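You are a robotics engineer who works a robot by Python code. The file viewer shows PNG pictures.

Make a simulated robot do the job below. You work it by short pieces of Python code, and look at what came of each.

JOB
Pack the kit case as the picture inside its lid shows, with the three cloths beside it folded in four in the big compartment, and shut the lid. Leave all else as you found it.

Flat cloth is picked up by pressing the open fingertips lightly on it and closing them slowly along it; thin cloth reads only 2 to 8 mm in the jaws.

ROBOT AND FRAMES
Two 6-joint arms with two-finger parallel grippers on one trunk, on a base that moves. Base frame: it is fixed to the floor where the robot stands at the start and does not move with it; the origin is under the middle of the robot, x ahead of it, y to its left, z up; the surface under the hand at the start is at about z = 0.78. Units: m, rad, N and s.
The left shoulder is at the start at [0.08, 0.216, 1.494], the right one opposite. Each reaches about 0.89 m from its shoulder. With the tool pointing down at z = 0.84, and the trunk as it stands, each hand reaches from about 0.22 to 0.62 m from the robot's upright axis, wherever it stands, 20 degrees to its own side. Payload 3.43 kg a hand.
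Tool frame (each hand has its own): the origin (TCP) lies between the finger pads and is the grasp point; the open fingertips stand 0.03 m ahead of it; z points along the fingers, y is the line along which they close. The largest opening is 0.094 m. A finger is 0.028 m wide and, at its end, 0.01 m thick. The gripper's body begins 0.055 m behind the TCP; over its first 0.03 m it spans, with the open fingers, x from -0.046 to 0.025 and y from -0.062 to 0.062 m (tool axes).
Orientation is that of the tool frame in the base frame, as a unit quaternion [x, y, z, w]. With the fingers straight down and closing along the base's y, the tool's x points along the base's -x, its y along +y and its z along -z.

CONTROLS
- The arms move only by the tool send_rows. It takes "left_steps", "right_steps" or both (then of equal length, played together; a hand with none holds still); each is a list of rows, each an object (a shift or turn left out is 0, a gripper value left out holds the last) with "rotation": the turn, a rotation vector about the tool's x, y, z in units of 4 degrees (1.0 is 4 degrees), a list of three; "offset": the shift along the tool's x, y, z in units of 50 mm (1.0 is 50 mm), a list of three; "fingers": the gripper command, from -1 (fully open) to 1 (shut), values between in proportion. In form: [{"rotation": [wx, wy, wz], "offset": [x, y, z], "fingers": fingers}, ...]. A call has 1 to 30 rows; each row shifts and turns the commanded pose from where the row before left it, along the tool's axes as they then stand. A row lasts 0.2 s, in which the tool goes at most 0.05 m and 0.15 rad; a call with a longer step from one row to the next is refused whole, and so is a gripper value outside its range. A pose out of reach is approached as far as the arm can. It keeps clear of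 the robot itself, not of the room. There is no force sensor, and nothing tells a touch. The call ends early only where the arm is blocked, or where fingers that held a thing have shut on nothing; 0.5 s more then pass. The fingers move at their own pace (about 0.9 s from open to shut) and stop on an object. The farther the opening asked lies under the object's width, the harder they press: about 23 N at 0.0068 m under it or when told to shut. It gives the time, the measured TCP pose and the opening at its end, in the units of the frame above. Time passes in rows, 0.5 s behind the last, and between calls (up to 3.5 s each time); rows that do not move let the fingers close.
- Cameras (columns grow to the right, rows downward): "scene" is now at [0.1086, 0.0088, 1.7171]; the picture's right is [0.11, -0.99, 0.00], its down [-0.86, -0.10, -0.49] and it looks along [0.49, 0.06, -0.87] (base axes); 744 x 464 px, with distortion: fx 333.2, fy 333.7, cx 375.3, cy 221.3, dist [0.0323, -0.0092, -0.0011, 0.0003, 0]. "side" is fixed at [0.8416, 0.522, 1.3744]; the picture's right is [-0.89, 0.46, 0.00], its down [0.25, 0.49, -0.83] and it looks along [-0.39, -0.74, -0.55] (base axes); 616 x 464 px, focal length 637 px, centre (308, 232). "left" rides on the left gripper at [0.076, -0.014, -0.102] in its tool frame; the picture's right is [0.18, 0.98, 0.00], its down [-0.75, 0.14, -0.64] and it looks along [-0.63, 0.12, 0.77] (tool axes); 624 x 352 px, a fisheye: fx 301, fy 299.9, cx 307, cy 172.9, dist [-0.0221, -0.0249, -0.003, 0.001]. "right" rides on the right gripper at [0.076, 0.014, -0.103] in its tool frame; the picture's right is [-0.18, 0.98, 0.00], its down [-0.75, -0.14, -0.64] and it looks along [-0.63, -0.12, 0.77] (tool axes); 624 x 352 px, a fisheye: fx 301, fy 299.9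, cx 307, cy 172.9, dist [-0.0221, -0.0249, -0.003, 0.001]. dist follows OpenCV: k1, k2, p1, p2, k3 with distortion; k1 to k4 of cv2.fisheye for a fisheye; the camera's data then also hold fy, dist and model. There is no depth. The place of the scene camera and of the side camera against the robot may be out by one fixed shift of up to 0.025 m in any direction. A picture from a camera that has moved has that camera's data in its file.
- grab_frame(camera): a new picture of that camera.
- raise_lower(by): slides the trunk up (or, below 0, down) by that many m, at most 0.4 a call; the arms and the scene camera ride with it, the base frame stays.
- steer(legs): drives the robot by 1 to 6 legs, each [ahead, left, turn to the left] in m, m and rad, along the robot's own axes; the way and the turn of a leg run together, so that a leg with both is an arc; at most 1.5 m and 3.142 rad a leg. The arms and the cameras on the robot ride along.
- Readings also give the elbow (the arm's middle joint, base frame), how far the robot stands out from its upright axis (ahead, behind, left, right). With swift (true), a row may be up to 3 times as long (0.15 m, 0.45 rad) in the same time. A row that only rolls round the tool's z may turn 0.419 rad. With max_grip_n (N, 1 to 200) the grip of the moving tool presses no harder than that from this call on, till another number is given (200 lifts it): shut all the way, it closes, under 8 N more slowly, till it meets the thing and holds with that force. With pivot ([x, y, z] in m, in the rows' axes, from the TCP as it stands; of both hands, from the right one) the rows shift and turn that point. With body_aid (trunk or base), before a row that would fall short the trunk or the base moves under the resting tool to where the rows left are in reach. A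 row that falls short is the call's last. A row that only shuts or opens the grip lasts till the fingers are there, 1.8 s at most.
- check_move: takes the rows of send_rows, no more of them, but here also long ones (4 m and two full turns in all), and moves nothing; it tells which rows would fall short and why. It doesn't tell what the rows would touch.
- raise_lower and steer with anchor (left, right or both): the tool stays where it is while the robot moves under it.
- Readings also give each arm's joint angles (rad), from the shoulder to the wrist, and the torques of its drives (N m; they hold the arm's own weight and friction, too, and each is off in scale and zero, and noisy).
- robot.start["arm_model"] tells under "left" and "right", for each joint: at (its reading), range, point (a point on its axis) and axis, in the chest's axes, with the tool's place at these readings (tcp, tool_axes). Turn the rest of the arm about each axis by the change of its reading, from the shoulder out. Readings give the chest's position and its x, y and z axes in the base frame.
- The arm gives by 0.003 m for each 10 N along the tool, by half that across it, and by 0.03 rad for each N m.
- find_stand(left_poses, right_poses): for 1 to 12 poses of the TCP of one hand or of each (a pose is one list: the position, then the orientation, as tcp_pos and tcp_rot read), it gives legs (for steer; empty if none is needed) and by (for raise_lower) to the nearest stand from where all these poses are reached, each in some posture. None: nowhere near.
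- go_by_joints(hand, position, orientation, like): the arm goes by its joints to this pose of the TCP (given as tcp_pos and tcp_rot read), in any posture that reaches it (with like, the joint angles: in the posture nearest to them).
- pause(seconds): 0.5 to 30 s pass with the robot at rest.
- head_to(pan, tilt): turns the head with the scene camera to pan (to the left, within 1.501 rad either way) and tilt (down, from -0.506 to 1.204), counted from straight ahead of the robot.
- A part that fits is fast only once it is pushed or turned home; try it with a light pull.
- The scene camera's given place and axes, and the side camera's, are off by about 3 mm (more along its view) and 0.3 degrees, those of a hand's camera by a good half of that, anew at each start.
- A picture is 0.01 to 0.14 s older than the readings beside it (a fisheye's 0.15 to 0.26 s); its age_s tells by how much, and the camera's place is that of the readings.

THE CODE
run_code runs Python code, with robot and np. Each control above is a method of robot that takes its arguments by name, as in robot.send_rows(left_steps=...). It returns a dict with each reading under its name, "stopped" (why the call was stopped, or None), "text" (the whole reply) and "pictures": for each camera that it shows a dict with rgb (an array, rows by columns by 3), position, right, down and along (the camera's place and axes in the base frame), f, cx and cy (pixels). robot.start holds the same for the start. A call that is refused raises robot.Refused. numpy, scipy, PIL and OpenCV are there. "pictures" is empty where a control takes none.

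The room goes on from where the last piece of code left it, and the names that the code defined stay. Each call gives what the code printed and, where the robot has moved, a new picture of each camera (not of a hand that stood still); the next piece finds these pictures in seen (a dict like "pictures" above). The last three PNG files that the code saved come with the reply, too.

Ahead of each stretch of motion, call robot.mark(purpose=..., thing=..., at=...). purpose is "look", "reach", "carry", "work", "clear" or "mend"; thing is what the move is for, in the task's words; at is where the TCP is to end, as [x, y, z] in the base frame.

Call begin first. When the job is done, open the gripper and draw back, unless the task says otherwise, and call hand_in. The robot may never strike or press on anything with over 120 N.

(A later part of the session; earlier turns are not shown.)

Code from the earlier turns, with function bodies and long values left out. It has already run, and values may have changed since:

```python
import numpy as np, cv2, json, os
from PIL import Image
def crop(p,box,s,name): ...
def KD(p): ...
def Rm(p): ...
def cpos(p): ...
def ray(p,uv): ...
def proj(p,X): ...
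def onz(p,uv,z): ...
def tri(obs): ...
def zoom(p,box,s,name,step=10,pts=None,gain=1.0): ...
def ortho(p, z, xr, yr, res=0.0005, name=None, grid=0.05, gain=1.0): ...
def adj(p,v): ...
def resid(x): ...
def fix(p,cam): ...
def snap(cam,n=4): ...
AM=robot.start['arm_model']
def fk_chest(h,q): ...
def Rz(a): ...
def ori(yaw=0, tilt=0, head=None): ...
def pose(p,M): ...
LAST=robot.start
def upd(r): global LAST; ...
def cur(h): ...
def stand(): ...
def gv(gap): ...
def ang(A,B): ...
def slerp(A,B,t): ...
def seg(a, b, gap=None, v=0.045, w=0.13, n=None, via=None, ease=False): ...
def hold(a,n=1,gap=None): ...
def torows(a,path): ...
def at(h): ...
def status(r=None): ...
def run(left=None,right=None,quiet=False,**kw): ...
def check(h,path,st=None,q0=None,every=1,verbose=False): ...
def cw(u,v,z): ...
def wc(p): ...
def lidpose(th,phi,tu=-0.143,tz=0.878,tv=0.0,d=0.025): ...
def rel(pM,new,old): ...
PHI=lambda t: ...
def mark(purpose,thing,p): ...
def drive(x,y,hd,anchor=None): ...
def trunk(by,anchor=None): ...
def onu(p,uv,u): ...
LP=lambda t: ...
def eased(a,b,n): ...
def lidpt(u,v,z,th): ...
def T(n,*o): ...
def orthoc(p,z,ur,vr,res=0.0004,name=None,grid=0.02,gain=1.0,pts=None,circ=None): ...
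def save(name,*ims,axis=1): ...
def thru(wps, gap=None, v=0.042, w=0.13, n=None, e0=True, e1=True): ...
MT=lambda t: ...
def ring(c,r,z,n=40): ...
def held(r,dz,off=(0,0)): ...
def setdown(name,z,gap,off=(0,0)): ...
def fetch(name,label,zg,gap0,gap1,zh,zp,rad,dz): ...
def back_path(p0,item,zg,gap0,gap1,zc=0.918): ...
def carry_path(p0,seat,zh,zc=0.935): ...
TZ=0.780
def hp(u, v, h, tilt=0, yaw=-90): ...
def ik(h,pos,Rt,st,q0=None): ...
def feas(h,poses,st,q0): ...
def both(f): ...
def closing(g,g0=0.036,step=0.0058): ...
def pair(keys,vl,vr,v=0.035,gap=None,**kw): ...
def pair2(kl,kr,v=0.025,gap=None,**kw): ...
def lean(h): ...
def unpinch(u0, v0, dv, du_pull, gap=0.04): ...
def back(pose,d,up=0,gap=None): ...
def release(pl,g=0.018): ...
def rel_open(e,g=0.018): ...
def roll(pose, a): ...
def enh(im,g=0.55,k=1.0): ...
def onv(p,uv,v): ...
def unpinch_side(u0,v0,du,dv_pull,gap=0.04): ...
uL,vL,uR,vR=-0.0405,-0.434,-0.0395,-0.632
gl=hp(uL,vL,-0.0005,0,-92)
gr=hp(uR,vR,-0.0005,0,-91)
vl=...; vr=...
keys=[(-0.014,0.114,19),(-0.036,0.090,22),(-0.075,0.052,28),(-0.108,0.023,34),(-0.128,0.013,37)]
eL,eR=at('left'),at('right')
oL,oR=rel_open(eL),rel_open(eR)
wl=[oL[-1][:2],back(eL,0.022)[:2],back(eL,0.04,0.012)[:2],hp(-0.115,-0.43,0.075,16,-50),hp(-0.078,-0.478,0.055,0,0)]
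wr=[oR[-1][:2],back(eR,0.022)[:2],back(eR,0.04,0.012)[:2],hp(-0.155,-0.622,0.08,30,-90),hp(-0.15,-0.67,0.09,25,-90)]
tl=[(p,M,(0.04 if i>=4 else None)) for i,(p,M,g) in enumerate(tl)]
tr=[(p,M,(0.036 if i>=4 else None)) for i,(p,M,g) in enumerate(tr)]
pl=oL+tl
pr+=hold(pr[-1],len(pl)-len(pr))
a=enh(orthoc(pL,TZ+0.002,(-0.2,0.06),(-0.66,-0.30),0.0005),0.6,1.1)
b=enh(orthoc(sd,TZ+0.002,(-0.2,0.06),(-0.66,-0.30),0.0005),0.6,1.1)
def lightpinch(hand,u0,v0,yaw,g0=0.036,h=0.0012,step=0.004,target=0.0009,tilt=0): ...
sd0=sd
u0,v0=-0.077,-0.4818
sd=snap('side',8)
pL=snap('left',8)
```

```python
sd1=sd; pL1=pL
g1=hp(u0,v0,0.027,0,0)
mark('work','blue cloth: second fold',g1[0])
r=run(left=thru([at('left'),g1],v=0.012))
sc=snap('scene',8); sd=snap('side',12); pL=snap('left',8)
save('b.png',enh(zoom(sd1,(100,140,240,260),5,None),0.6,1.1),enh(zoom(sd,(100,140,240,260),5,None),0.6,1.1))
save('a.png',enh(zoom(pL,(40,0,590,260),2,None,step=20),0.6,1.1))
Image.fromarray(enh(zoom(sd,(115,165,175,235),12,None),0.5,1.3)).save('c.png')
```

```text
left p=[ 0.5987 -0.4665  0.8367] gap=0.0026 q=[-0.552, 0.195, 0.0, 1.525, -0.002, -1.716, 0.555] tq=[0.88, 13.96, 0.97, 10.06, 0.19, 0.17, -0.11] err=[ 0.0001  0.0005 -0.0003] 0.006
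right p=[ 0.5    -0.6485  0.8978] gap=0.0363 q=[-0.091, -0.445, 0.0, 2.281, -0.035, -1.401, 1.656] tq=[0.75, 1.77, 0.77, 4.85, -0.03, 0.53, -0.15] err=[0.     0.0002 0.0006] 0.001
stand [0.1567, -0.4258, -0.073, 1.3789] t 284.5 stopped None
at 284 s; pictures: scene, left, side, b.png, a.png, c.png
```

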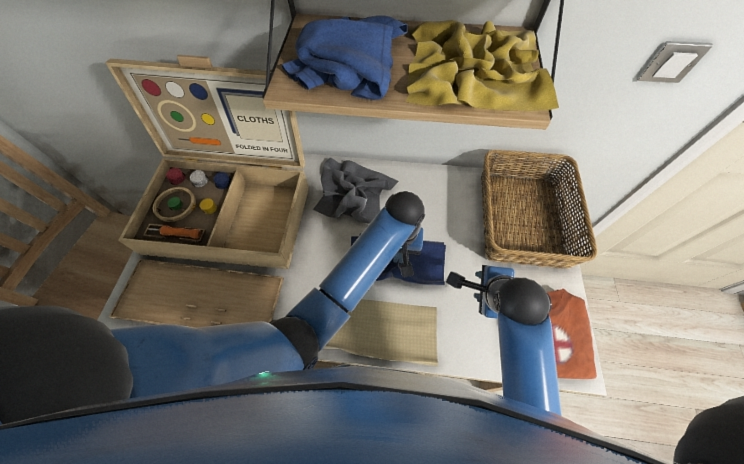

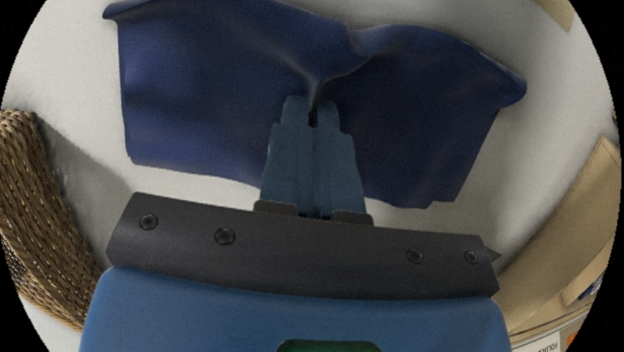

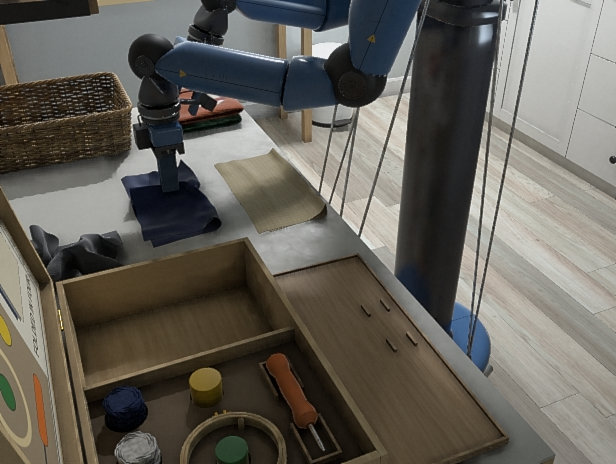

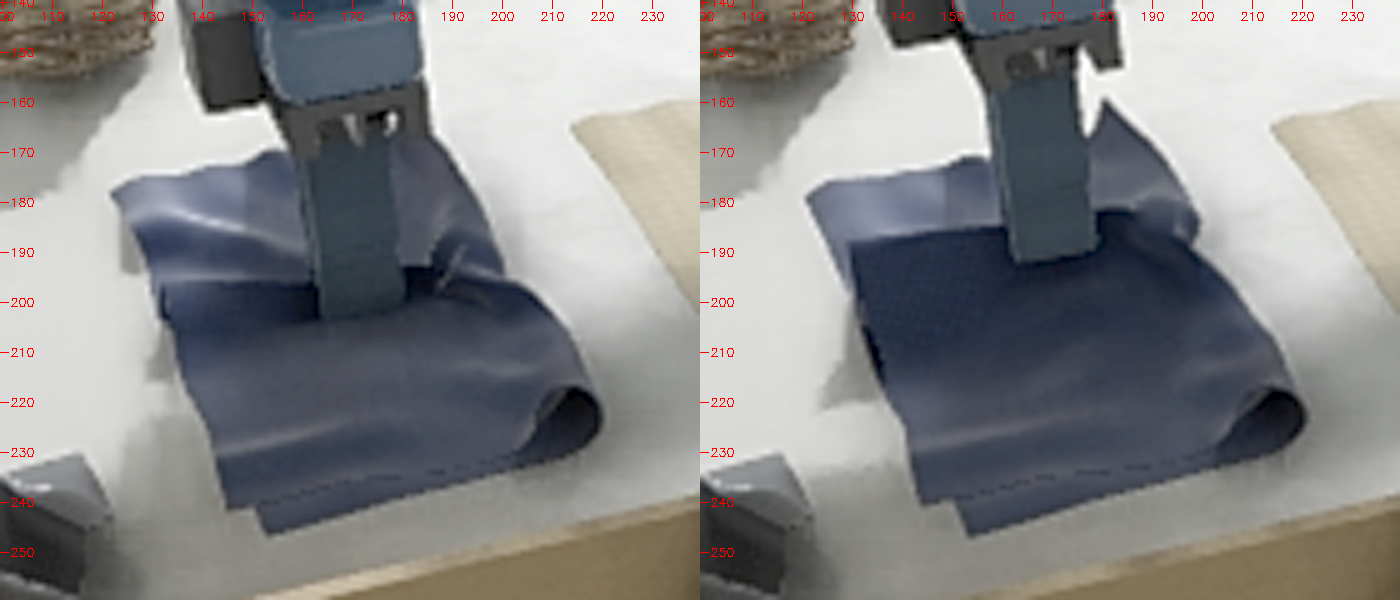

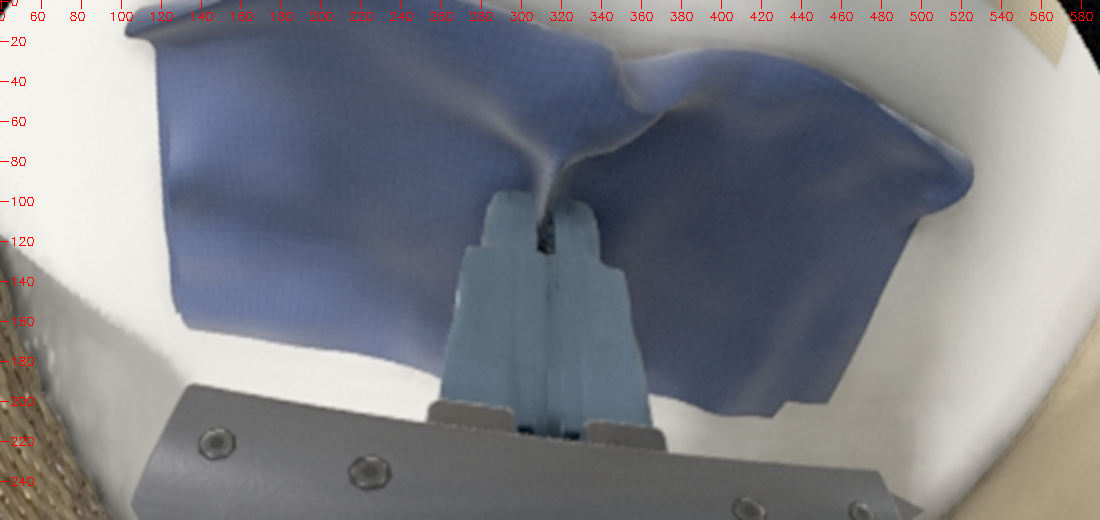

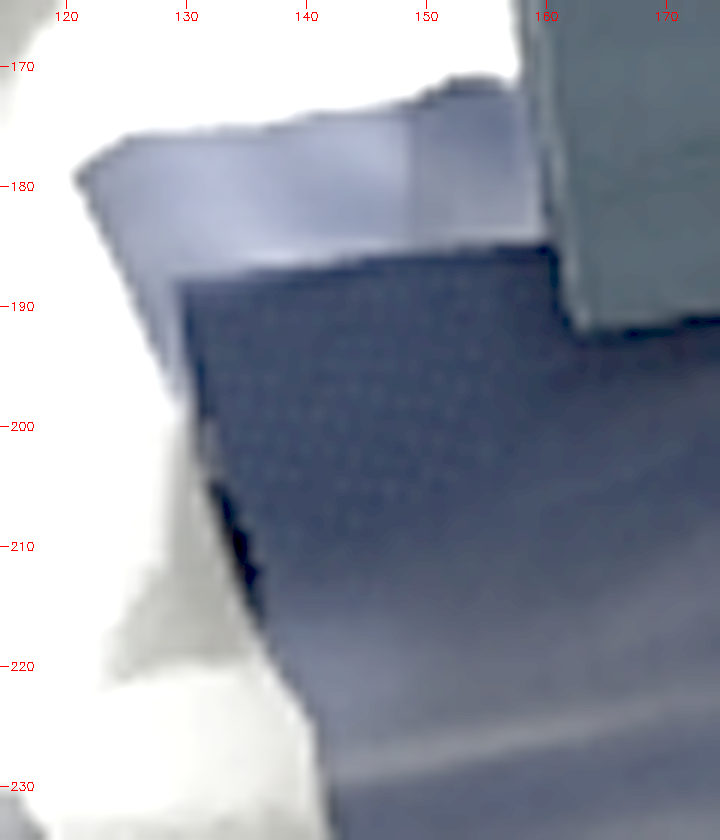

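```python
g=hp(u0,v0,0.0012,0,0)
p=thru([at('left'),g],v=0.013)
p+=[(g[0],g[1],x) for x in (0.012,0.019,0.026,0.032,0.038)]+hold(g,1)
p+=[hp(u0-0.003,v0,0.009,0,0)+(0.036,),hp(u0-0.015,v0,0.016,0,0)+(None,),hp(u0-0.027,v0,0.016,0,0)+(None,)]
mark('mend','blue cloth: pinch nearer the fold',hp(u0-0.027,v0,0.0012,0,0)[0])
r=run(left=p)
sc=snap('scene',8); sd=snap('side',12); pL=snap('left',8)
save('b.png',enh(zoom(sd0,(100,140,240,260),5,None),0.6,1.1),enh(zoom(sd,(100,140,240,260),5,None),0.6,1.1))
save('a.png',enh(orthoc(pL,TZ+0.002,(-0.18,0.02),(-0.64,-0.32),0.0003),0.6,1.1))
```

```text
left p=[ 0.5717 -0.4641  0.8255] gap=0.0355 q=[-0.586, 0.131, 0.0, 1.576, -0.002, -1.7, 0.59] tq=[0.81, 13.49, 0.71, 10.13, 0.3, 0.1, -0.17] err=[ 0.0001  0.001  -0.0005] 0.008
right p=[ 0.5    -0.6485  0.8978] gap=0.0363 q=[-0.091, -0.445, 0.0, 2.281, -0.035, -1.401, 1.656] tq=[0.58, 1.73, 0.68, 5.08, -0.07, 0.53, -0.15] err=[0.     0.0002 0.0006] 0.001
stand [0.1567, -0.4258, -0.073, 1.3789] t 287.7 stopped None
at 288 s; pictures: scene, left, side, b.png, a.png
```

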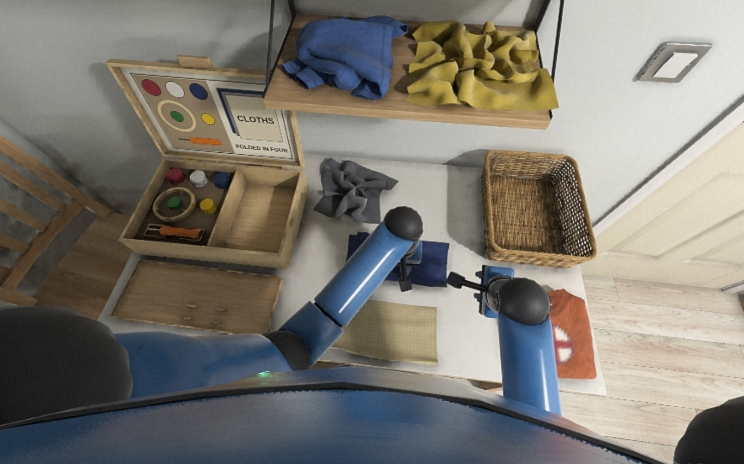

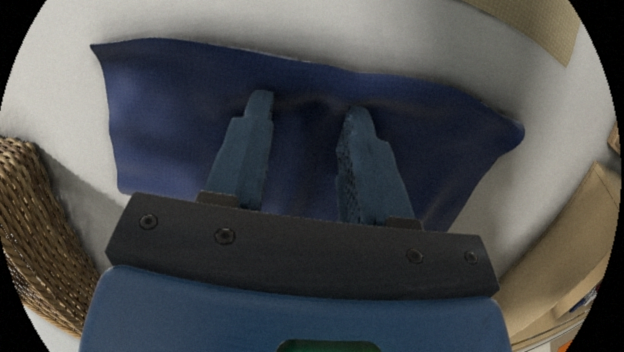

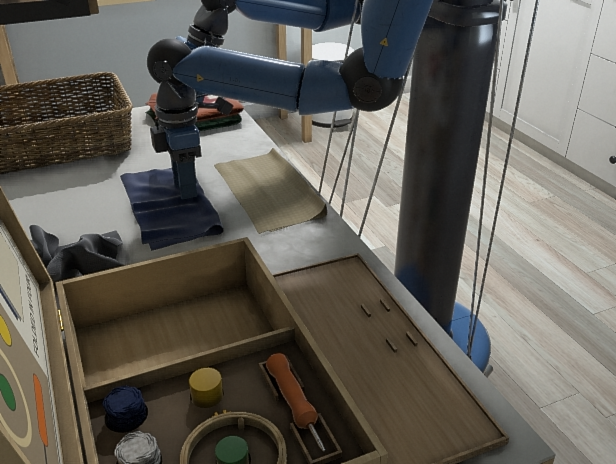

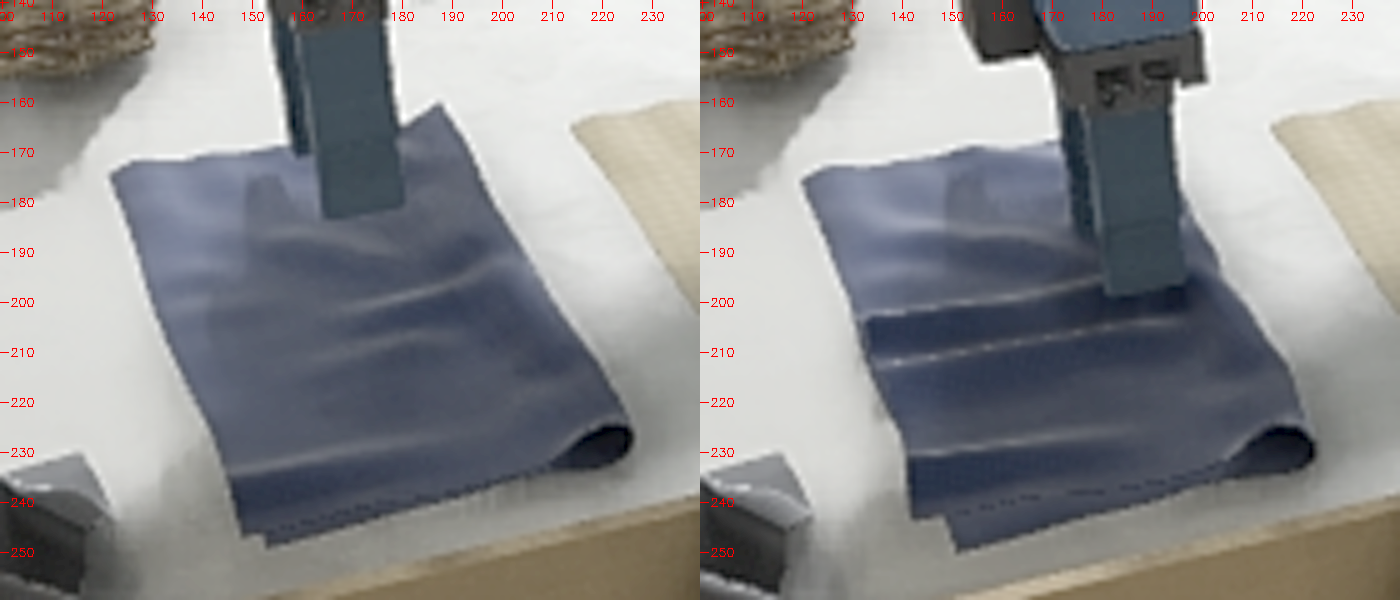

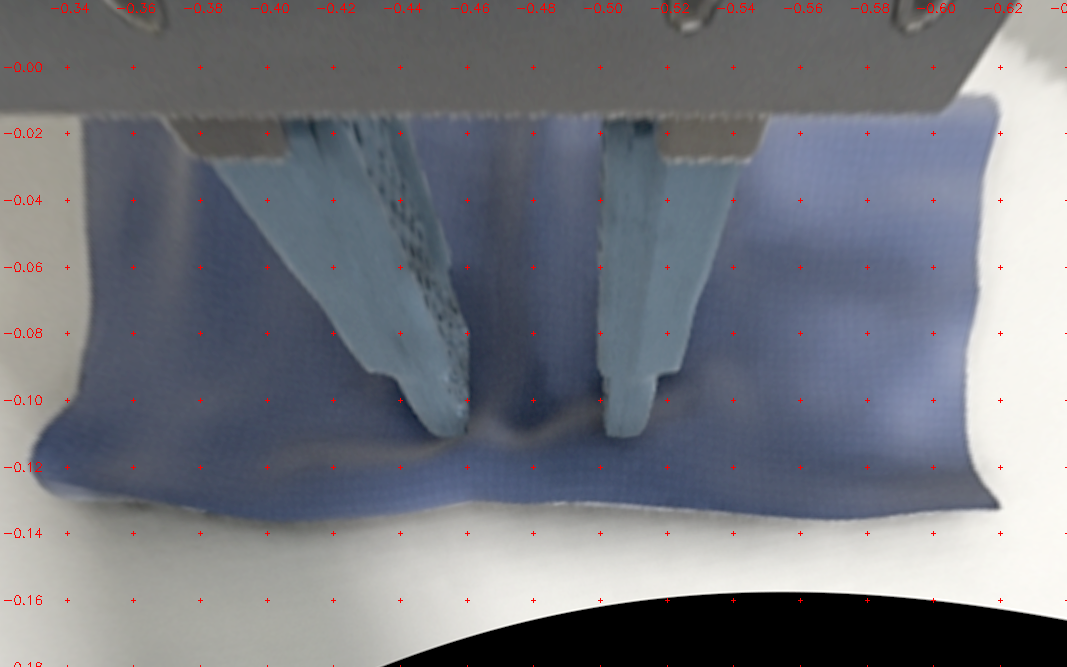

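```python
sd0=sd
u0,v0=-0.106,-0.480
g=hp(u0,v0,0.0012,0,0)
p=thru([at('left'),g],v=0.01)+hold(g,1)+[(g[0],g[1],x) for x in np.arange(0.032,0.0115,-0.004)]+[(g[0],g[1],0.0)]
mark('work','blue cloth: pinch both layers',g[0])
r=run(left=p)
sc=snap('scene',8); sd=snap('side',12); pL=snap('left',8)
save('b.png',enh(zoom(sd0,(100,140,240,260),5,None),0.6,1.1),enh(zoom(sd,(100,140,240,260),5,None),0.6,1.1))
save('a.png',enh(zoom(pL,(40,0,590,260),2,None,step=20),0.6,1.1))
```

```text
left p=[ 0.5698 -0.4625  0.8121] gap=0.0030 q=[-0.586, 0.126, 0.0, 1.541, -0.003, -1.66, 0.588] tq=[0.88, 11.62, 0.67, 8.98, 0.28, 0.28, -0.03] err=[0.     0.0006 0.0009] 0.006
right p=[ 0.4997 -0.6484  0.8979] gap=0.0363 q=[-0.091, -0.445, 0.0, 2.281, -0.035, -1.401, 1.656] tq=[0.55, 1.68, 0.66, 4.94, -0.02, 0.54, -0.17] err=[-0.0003  0.0003  0.0007] 0.001
stand [0.1568, -0.4258, -0.073, 1.379] t 295.5 stopped None
at 296 s; pictures: scene, left, side, b.png, a.png
```

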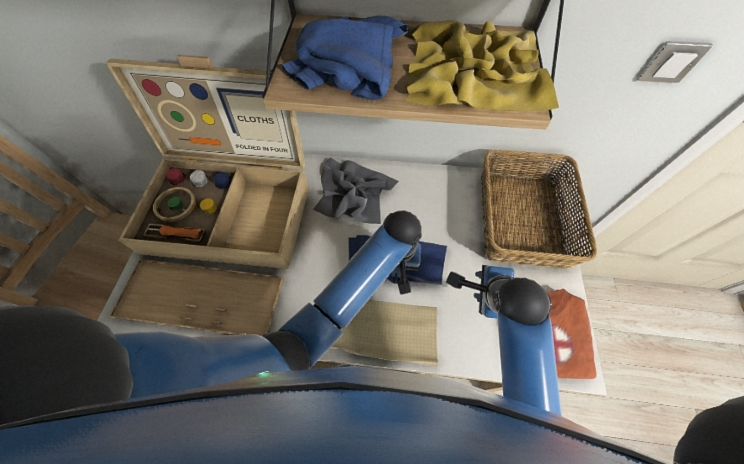

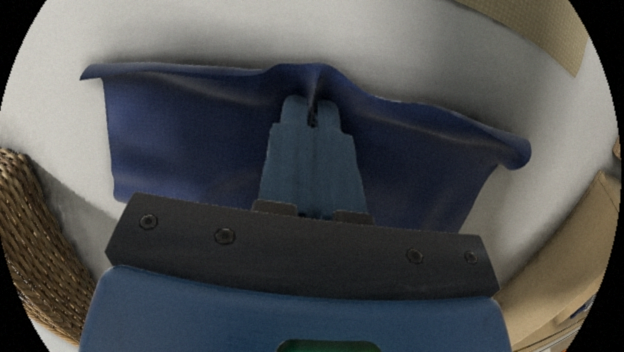

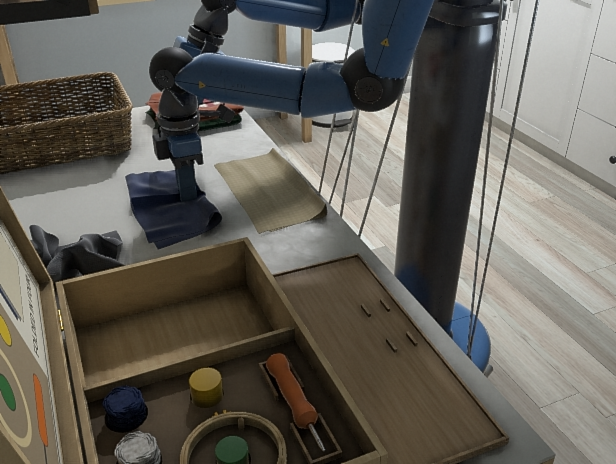

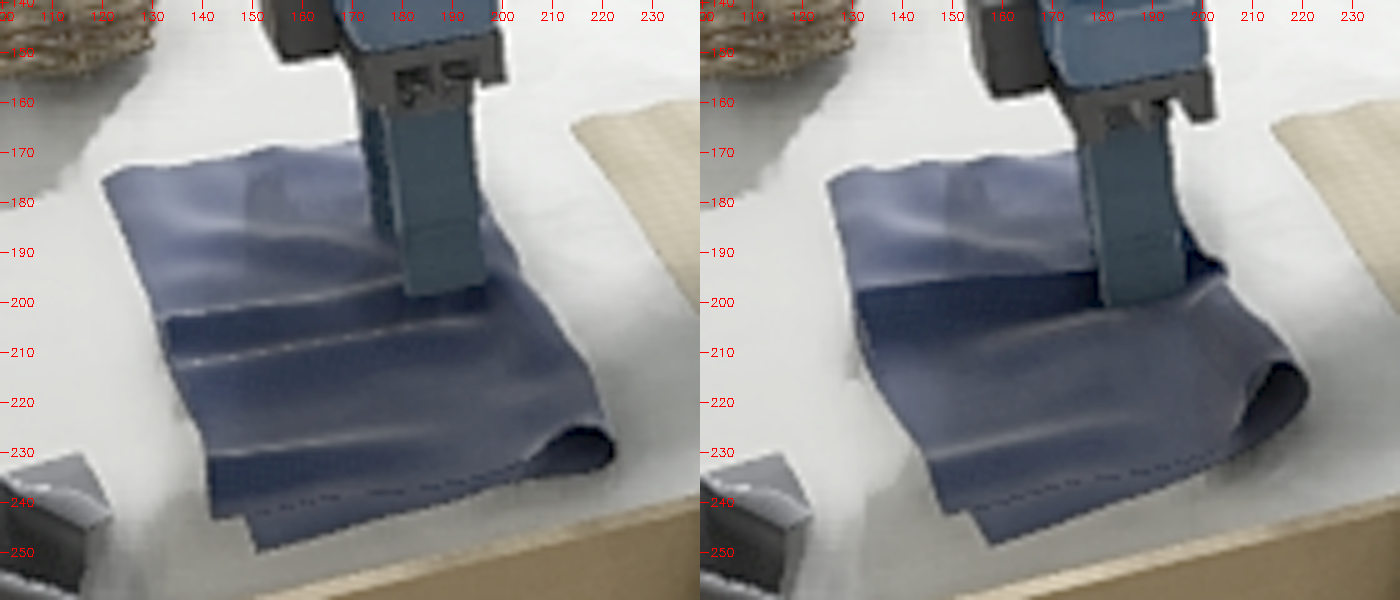

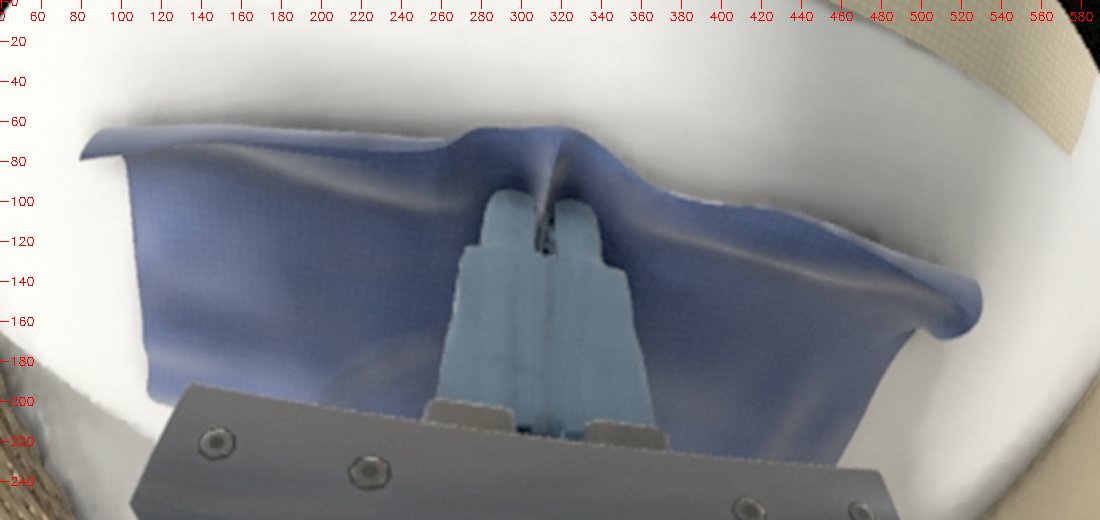

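```python
sd1=sd; pL1=pL
g1=hp(u0,v0,0.04,0,0)
mark('work','blue cloth: second fold',g1[0])
r=run(left=thru([at('left'),g1],v=0.014))
sc=snap('scene',8); sd=snap('side',12); pL=snap('left',8)
save('b.png',enh(zoom(sd1,(100,140,240,260),5,None),0.6,1.1),enh(zoom(sd,(100,140,240,260),5,None),0.6,1.1))
save('a.png',enh(zoom(pL,(40,0,590,260),2,None,step=20),0.6,1.1))
Image.fromarray(enh(zoom(sc,(335,215,465,305),8,None),0.6,1.2)).save('c.png')
```

```text
left p=[ 0.5693 -0.4624  0.85  ] gap=0.0022 q=[-0.588, 0.127, 0.0, 1.656, -0.003, -1.778, 0.59] tq=[0.65, 13.28, 1.12, 10.21, 0.26, 0.35, -0.07] err=[-0.0005  0.0007 -0.    ] 0.006
right p=[ 0.4999 -0.6485  0.8978] gap=0.0363 q=[-0.091, -0.445, 0.0, 2.281, -0.035, -1.401, 1.656] tq=[0.7, 1.64, 0.71, 5.01, -0.02, 0.52, -0.15] err=[-0.0001  0.0002  0.0006] 0.001
stand [0.1568, -0.4258, -0.073, 1.3789] t 296.8 stopped None
at 297 s; pictures: scene, left, side, b.png, a.png, c.png
```

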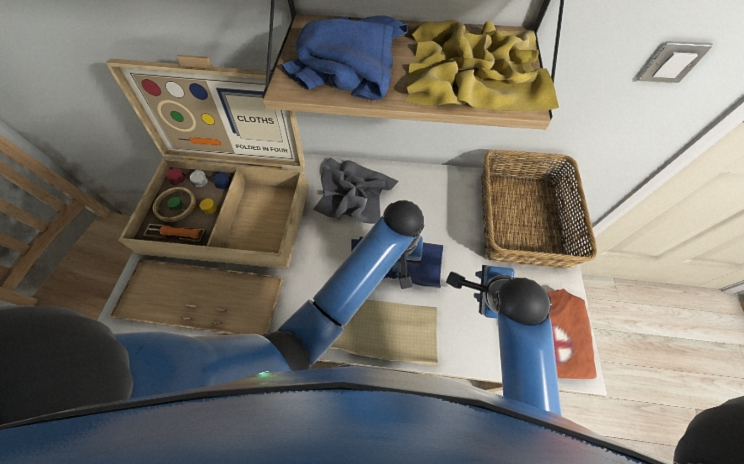

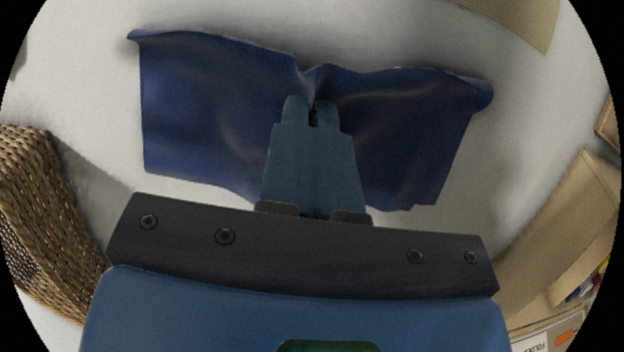

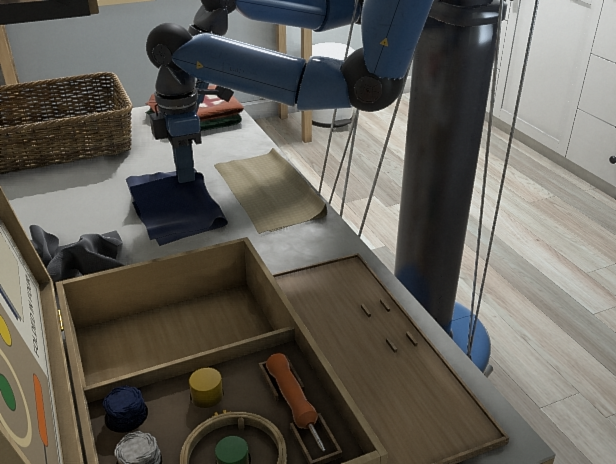

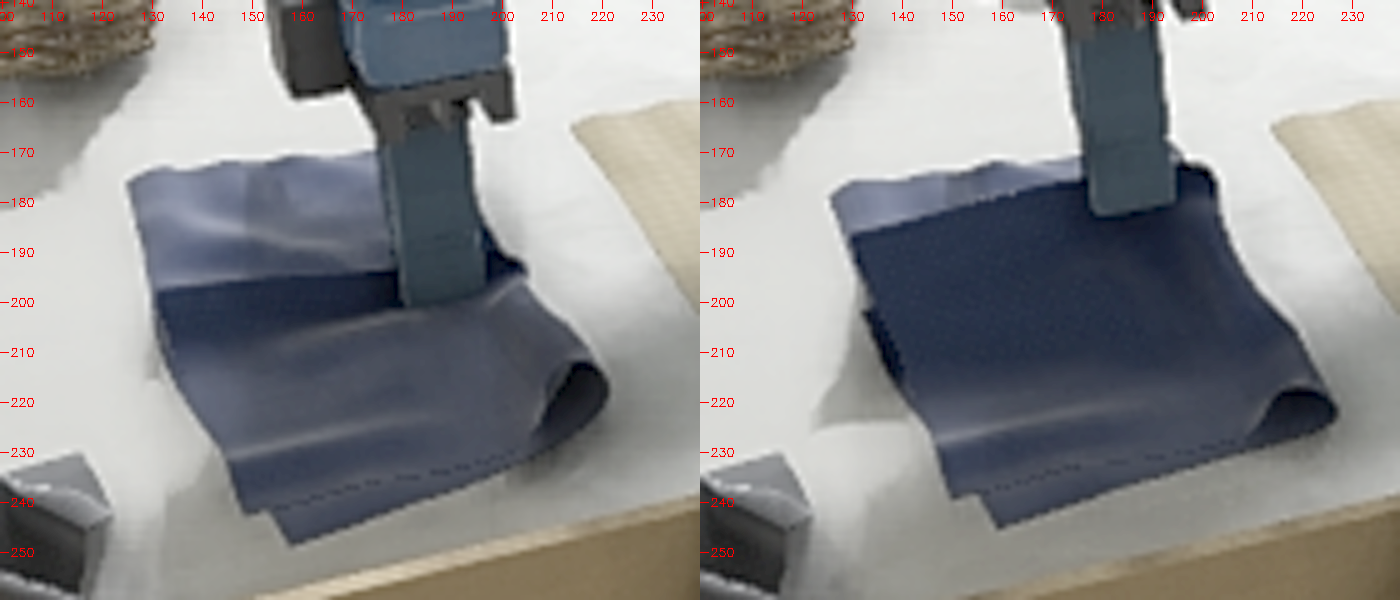

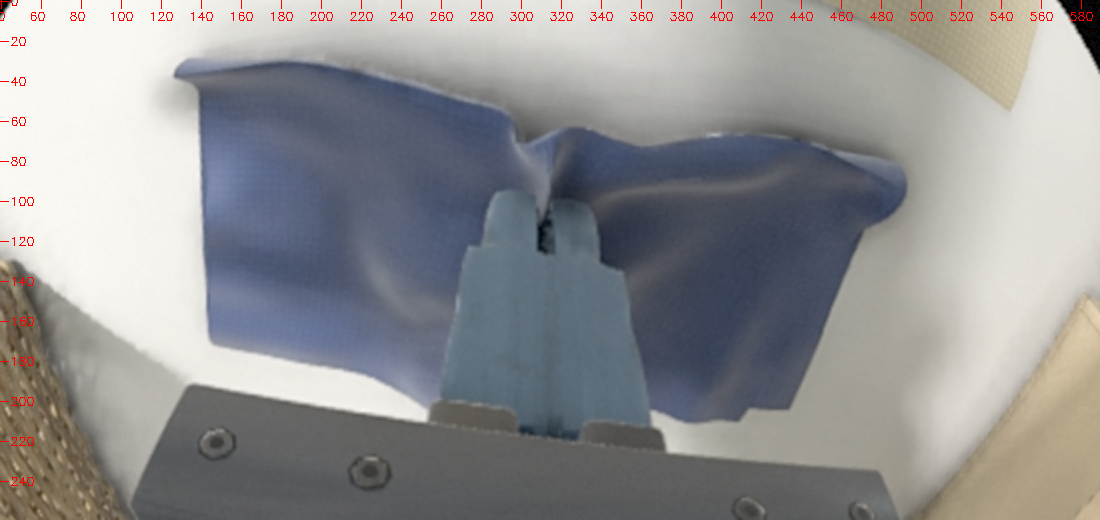

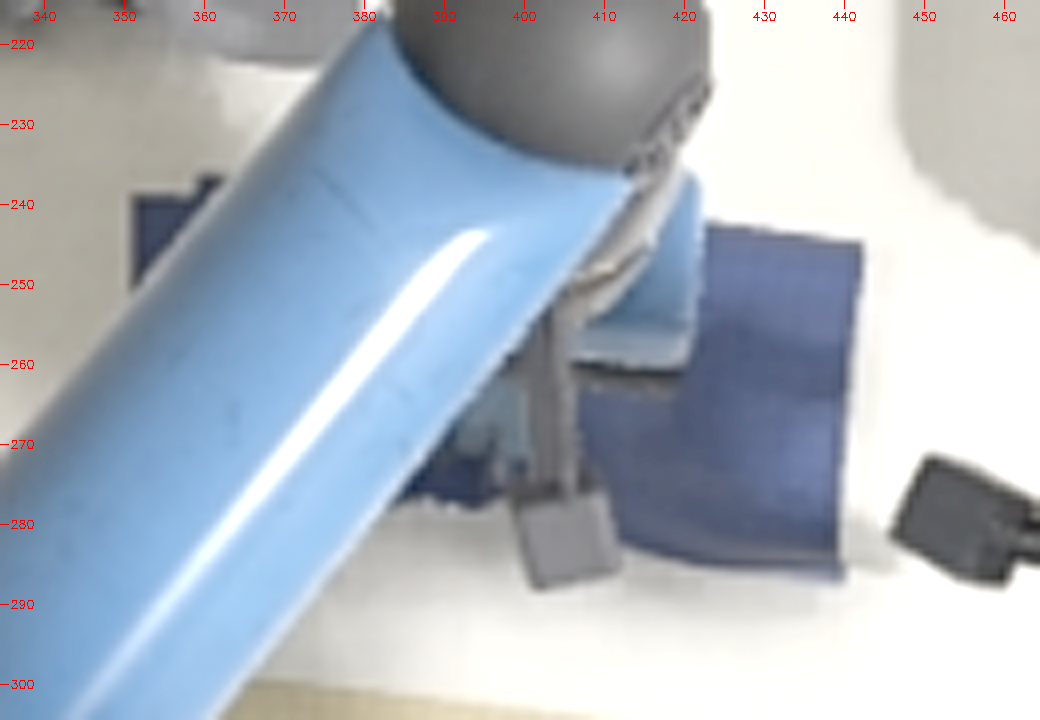

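```python
for h in('left','right'): print(h,[np.round(x,2).tolist() for x in AM[h]['range']] if 'range' in AM[h] else AM[h].keys())
def multi(a,wps,n=3):
    out=[]; 
    for w in wps: out+=seg(a,w,n=n); a=w
    return out
for tR,tL,uL_ in ((30,-12,-0.06),(30,-5,-0.06),(35,-10,-0.065),(20,-15,-0.055)):
    PL=multi(at('left'),[hp(-0.06,-0.36,0.10,5,-90),hp(-0.02,-0.38,0.10,0,-180),hp(-0.02,-0.38,0.10,0,-180),hp(uL_+0.015,v0,0.09,tL,-180),hp(uL_,v0,0.03,tL,-180)])
    PR=multi(at('right'),[at('right'),hp(-0.16,-0.6,0.08,tR,-30),hp(-0.118,v0,0.075,tR,0),hp(-0.118,v0,0.075,tR,0),hp(-0.118,v0,0.075,tR,0)])
    print(tR,tL,uL_); ql=check('left',PL); qr=check('right',PR); print(ql.round(2),qr.round(2))
    print(robot.check_move(left_steps=torows(at('left'),PL),right_steps=torows(at('right'),PR))['text'][:600])
```

```text
left [[-1.87, 1.87], [-1.15, 2.16], [0.0, 0.0], [0.03, 2.57], [-2.86, 2.86], [-2.01, 2.01], [-3.0, 3.0]]
right [[-1.87, 1.87], [-1.15, 2.16], [0.0, 0.0], [0.03, 2.57], [-2.86, 2.86], [-2.01, 2.01], [-3.0, 3.0]]
30 -12 -0.06
left rows 15 worst 0.0000 qmin [-0.5   0.09  0.    1.28 -0.04 -1.99 -2.86] qmax [-0.27  0.41  0.    1.89  0.1  -1.83 -0.03] elbow zmin 1.02 max dq 0.64
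right rows 15 worst 0.0000 qmin [-0.79 -0.48  0.    1.99 -0.37 -1.44  0.77] qmax [-0.09 -0.17  0.    2.28 -0.04 -1.3   1.66] elbow zmin 1.02 max dq 0.22
[-0.48  0.37  0.    1.28  0.1  -1.83 -2.64] [-0.79 -0.17  0.    1.99 -0.37 -1.44  0.77]
every row is in reach
30 -5 -0.06
left rows 15 worst 0.0000 qmin [-0.51  0.09  0.    1.4  -0.04 -1.94 -2.86] qmax [-0.27  0.34  0.    1.89  0.04 -1.77 -0.03] elbow zmin 1.02 max dq 0.64
right rows 15 worst 0.0000 qmin [-0.79 -0.48  0.    1.99 -0.37 -1.44  0.77] qmax [-0.09 -0.17  0.    2.28 -0.04 -1.3   1.66] elbow zmin 1.02 max dq 0.22
[-0.51  0.29  0.    1.4   0.04 -1.77 -2.63] [-0.79 -0.17  0.    1.99 -0.37 -1.44  0.77]
every row is in reach
35 -10 -0.065
left rows 15 worst 0.0000 qmin [-0.5   0.09  0.    1.33 -0.04 -1.98 -2.86] qmax [-0.27  0.38  0.    1.89  0.09 -1.82 -0.03] elbow zmin 1.02 max dq 0.64
right rows 15 worst 0.0000 qmin [-0.84 -0.52  0.    1.99 -0.45 -1.4   0.83] qmax [-0.09 -0.21  0.    2.28 -0.04 -1.18  1.66] elbow zmin 1.02 max dq 0.19
[-0.49  0.33  0.    1.33  0.09 -1.82 -2.63] [-0.84 -0.21  0.    1.99 -0.45 -1.36  0.83]
every row is in reach
20 -15 -0.055
left rows 15 worst 0.0000 qmin [-0.5   0.09  0.    1.19 -0.04 -2.   -2.86] qmax [-0.27  0.46  0.    1.89  0.12 -1.83 -0.03] elbow zmin 1.02 max dq 0.64
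right rows 15 worst 0.0000 qmin [-0.71 -0.45  0.    1.96 -0.22 -1.61  0.67] qmax [-0.09 -0.09  0.    2.28 -0.04 -1.4   1.66] elbow zmin 1.01 max dq 0.25
[-0.46  0.42  0.    1.19  0.12 -1.84 -2.66] [-0.71 -0.09  0.    1.96 -0.22 -1.61  0.67]
every row is in reach
at 297 s; pictures: scene, side
```

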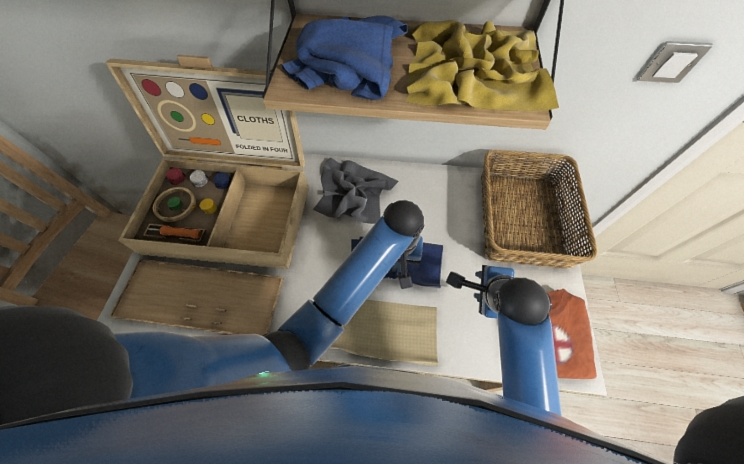

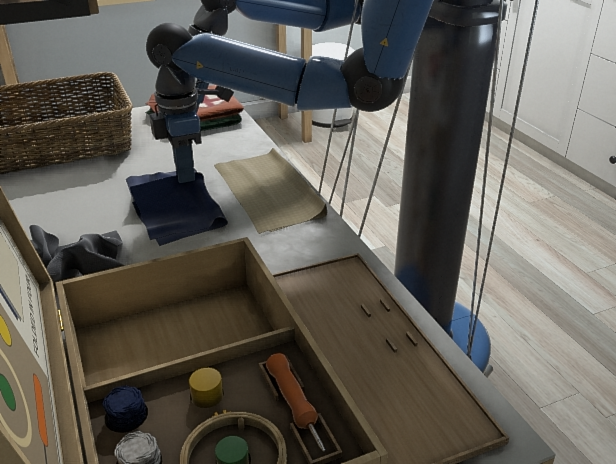

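```python
for tR,tL,uL_,hL,hR in ((30,-8,-0.07,0.03,0.075),(30,-8,-0.08,0.03,0.075),(30,-8,-0.09,0.03,0.075),(30,-8,-0.10,0.03,0.075),(20,-8,-0.06,0.03,0.075),(20,-8,-0.07,0.03,0.075),(12,-8,-0.06,0.03,0.075),(30,0,-0.07,0.03,0.075)):
    PL=multi(at('left'),[hp(-0.06,-0.36,0.10,5,-90),hp(-0.02,-0.38,0.10,0,-180),hp(-0.02,-0.38,0.10,0,-180),hp(-0.04,v0,0.09,tL,-180),hp(uL_,v0,hL,tL,-180)])
    PR=multi(at('right'),[at('right'),hp(-0.16,-0.6,0.08,tR,-30)]+[hp(-0.118,v0,hR,tR,0)]*3)
    print((tR,tL,uL_),robot.check_move(left_steps=torows(at('left'),PL),right_steps=torows(at('right'),PR))['text'][:300])
```

```text
(30, -8, -0.07) every row is in reach
(30, -8, -0.08) every row is in reach
(30, -8, -0.09) left hand would fall short: row 15 (row 15: the arm would meet the other arm; short by 0.004 m and 0.0 rad; another posture of the arm reaches the last pose; with body_aid the robot looks for a place from which the rows are in reach)
(30, -8, -0.1) left hand would fall short: row 15 (row 15: the arm would meet the other arm; short by 0.016 m and 0.0 rad; another posture of the arm reaches the last pose; with body_aid the robot looks for a place from which the rows are in reach)
(20, -8, -0.06) left hand would fall short: row 14, 15 (row 14: the arm would meet the other arm; short by 0.018 m and 0.0 rad; another posture of the arm reaches the last pose; with body_aid the robot looks for a place from which the rows are in reach)
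(20, -8, -0.07) left hand would fall short: row 14, 15 (row 14: the arm would meet the other arm; short by 0.025 m and 0.0 rad; another posture of the arm reaches the last pose; with body_aid the robot looks for a place from which the rows are in reach)
(12, -8, -0.06) left hand would fall short: row 12, 13, 14, 15 (row 12: the arm would meet the other arm; short by 0.016 m and 0.017 rad; another posture of the arm reaches the last pose; with body_aid the robot looks for a place from which the rows are in reach)
(30, 0, -0.07) left hand would fall short: row 15 (row 15: the arm would meet the other arm; short by 0.024 m and 0.0 rad; another posture of the arm reaches the last pose; with body_aid the robot looks for a place from which the rows are in reach)
at 297 s; pictures: scene, side
```

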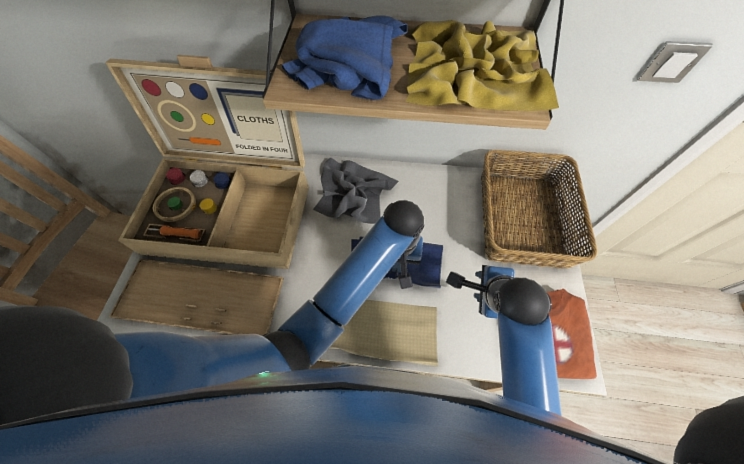

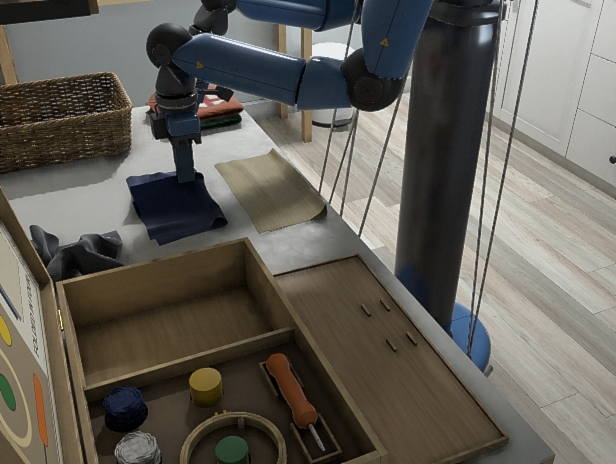

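```python
e=hp(u0,v0,0.016,0,0)
p0=thru([at('left'),e],v=0.015)+[(e[0],e[1],0.02),(e[0],e[1],0.035)]
yaws=np.r_[0,-4,eased(-4,-180,21)]
pl=list(p0)
for i,y in enumerate(yaws):
    s=i/(len(yaws)-1)
    hh=0.016+(0.06-0.016)*min(1,(i+1)/3.0)-0.008*max(0,(s-0.6)/0.4)
    pl.append(hp(u0+(-0.062-u0)*np.clip((s-0.1)/0.9,0,1),v0,hh,-10*np.clip((s-0.3)/0.7,0,1),y)+(None if i<4 else min(0.08,0.035+0.005*(i-3)),))
def steps(a,path):
    d=[];w=[]
    for x in path: d.append(np.linalg.norm(x[0]-a[0])); w.append(ang(a[1],x[1])); a=x
    return round(max(d),4),round(max(w),3)
print(steps(at('left'),pl),len(pl))
tr=thru([at('right'),hp(-0.165,-0.60,0.08,28,-45),hp(-0.145,-0.484,0.05,30,0)],v=0.03,w=0.14)
pr=hold(at('right'),len(pl)-len(tr))+tr
check('left',pl);check('right',pr)
def cm(pl,pr):
    a,b=at('left'),at('right')
    if len(pl)>30:
        idx=np.unique(np.linspace(0,len(pl)-1,30).round().astype(int)); pl=[pl[i] for i in idx]; pr=[pr[i] for i in idx]
    t=robot.check_move(left_steps=torows(a,pl),right_steps=torows(b,pr))['text']; print(t[:500]); return t.startswith('every')
ext=[hp(-0.118,v0,0.007,30,0)+(None,),hp(-0.118,v0,0.04,30,0)+(None,),hp(-0.118,v0,0.08,30,0)+(None,)]
cm(pl+hold(pl[-1],3),pr+ext)
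```

```text
(np.float64(0.0147), np.float64(0.197)) 28
left rows 28 worst 0.0000 qmin [-0.59  0.13  0.    1.39  0.   -1.88 -2.63] qmax [-0.49  0.34  0.    1.71  0.09 -1.71  0.59] elbow zmin 1.02 max dq 0.20
right rows 28 worst 0.0000 qmin [-0.85 -0.49  0.    1.97 -0.39 -1.4   0.85] qmax [-0.09 -0.23  0.    2.29 -0.04 -1.34  1.66] elbow zmin 1.02 max dq 0.08
every row is in reach
at 297 s; pictures: scene, side
```

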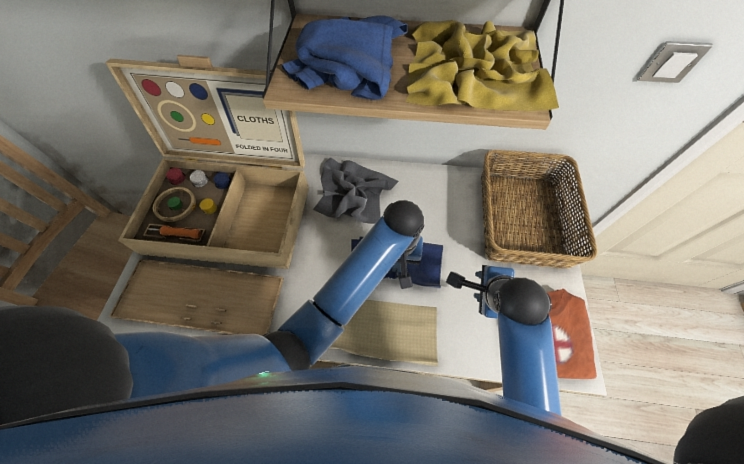

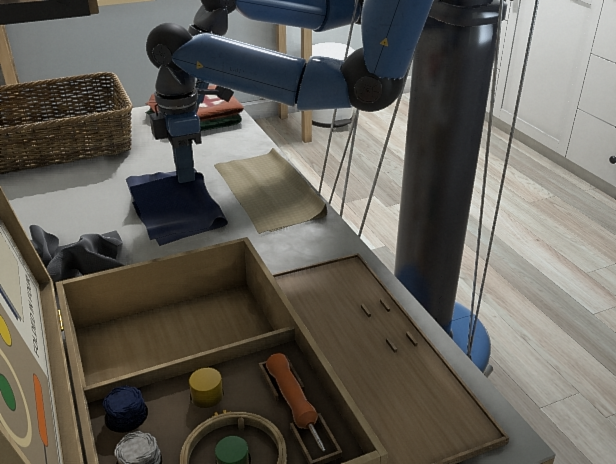

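```python
def ramp(a,b,w=8.3):
    # angles from a to b in steps of at most w degrees, eased at both ends
    n=int(np.ceil(abs(b-a)/w+1.4)); sp=np.ones(n); sp[0]=0.4; sp[-1]=0.4; sp[1]=0.9; sp[-2]=0.9
    return a+(b-a)*np.cumsum(sp)/sp.sum()
yaws=np.r_[0,ramp(0,-180)]
pl=list(p0)
for i,y in enumerate(yaws):
    s=i/(len(yaws)-1)
    hh=0.016+(0.06-0.016)*min(1,(i+1)/3.0)-0.008*max(0,(s-0.6)/0.4)
    pl.append(hp(u0+(-0.062-u0)*np.clip((s-0.1)/0.9,0,1),v0,hh,-10*np.clip((s-0.3)/0.7,0,1),y)+(None if i<4 else min(0.08,0.035+0.005*(i-3)),))
print(steps(at('left'),pl),len(pl))
pr=hold(at('right'),len(pl)-len(tr))+tr
if cm(pl,pr):
    mark('reach','blue cloth: second fold',pr[-1][0])
    r=run(left=pl,right=pr)
sc=snap('scene',8); sd=snap('side',12); pL=snap('left',8); pR=snap('right',8)
save('b.png',enh(zoom(sd,(100,100,280,260),6,None),0.6,1.1))
B=((-0.18,0.02),(-0.64,-0.32))
save('a.png',enh(orthoc(pL,TZ+0.002,*B,0.0003),0.6,1.1),enh(orthoc(pR,TZ+0.002,*B,0.0003),0.6,1.1),axis=0)
```

```text
(np.float64(0.0147), np.float64(0.139)) 30
every row is in reach
left p=[ 0.6194 -0.4658  0.8612] gap=0.0803 q=[-0.485, 0.342, 0.0, 1.386, 0.086, -1.883, -2.639] tq=[1.06, 16.72, 1.12, 9.59, 0.27, 0.08, -0.08] err=[ 0.0005  0.0008 -0.0003] 0.007
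right p=[ 0.5158 -0.4627  0.8571] gap=0.0363 q=[-0.848, -0.234, 0.0, 1.974, -0.386, -1.388, 0.848] tq=[0.44, 5.2, 0.69, 4.75, -0.4, 0.47, -0.2] err=[0.0002 0.0007 0.0011] 0.004
stand [0.1568, -0.4258, -0.073, 1.3789] t 303.9 stopped None
at 304 s; pictures: scene, right, left, side, b.png, a.png
```

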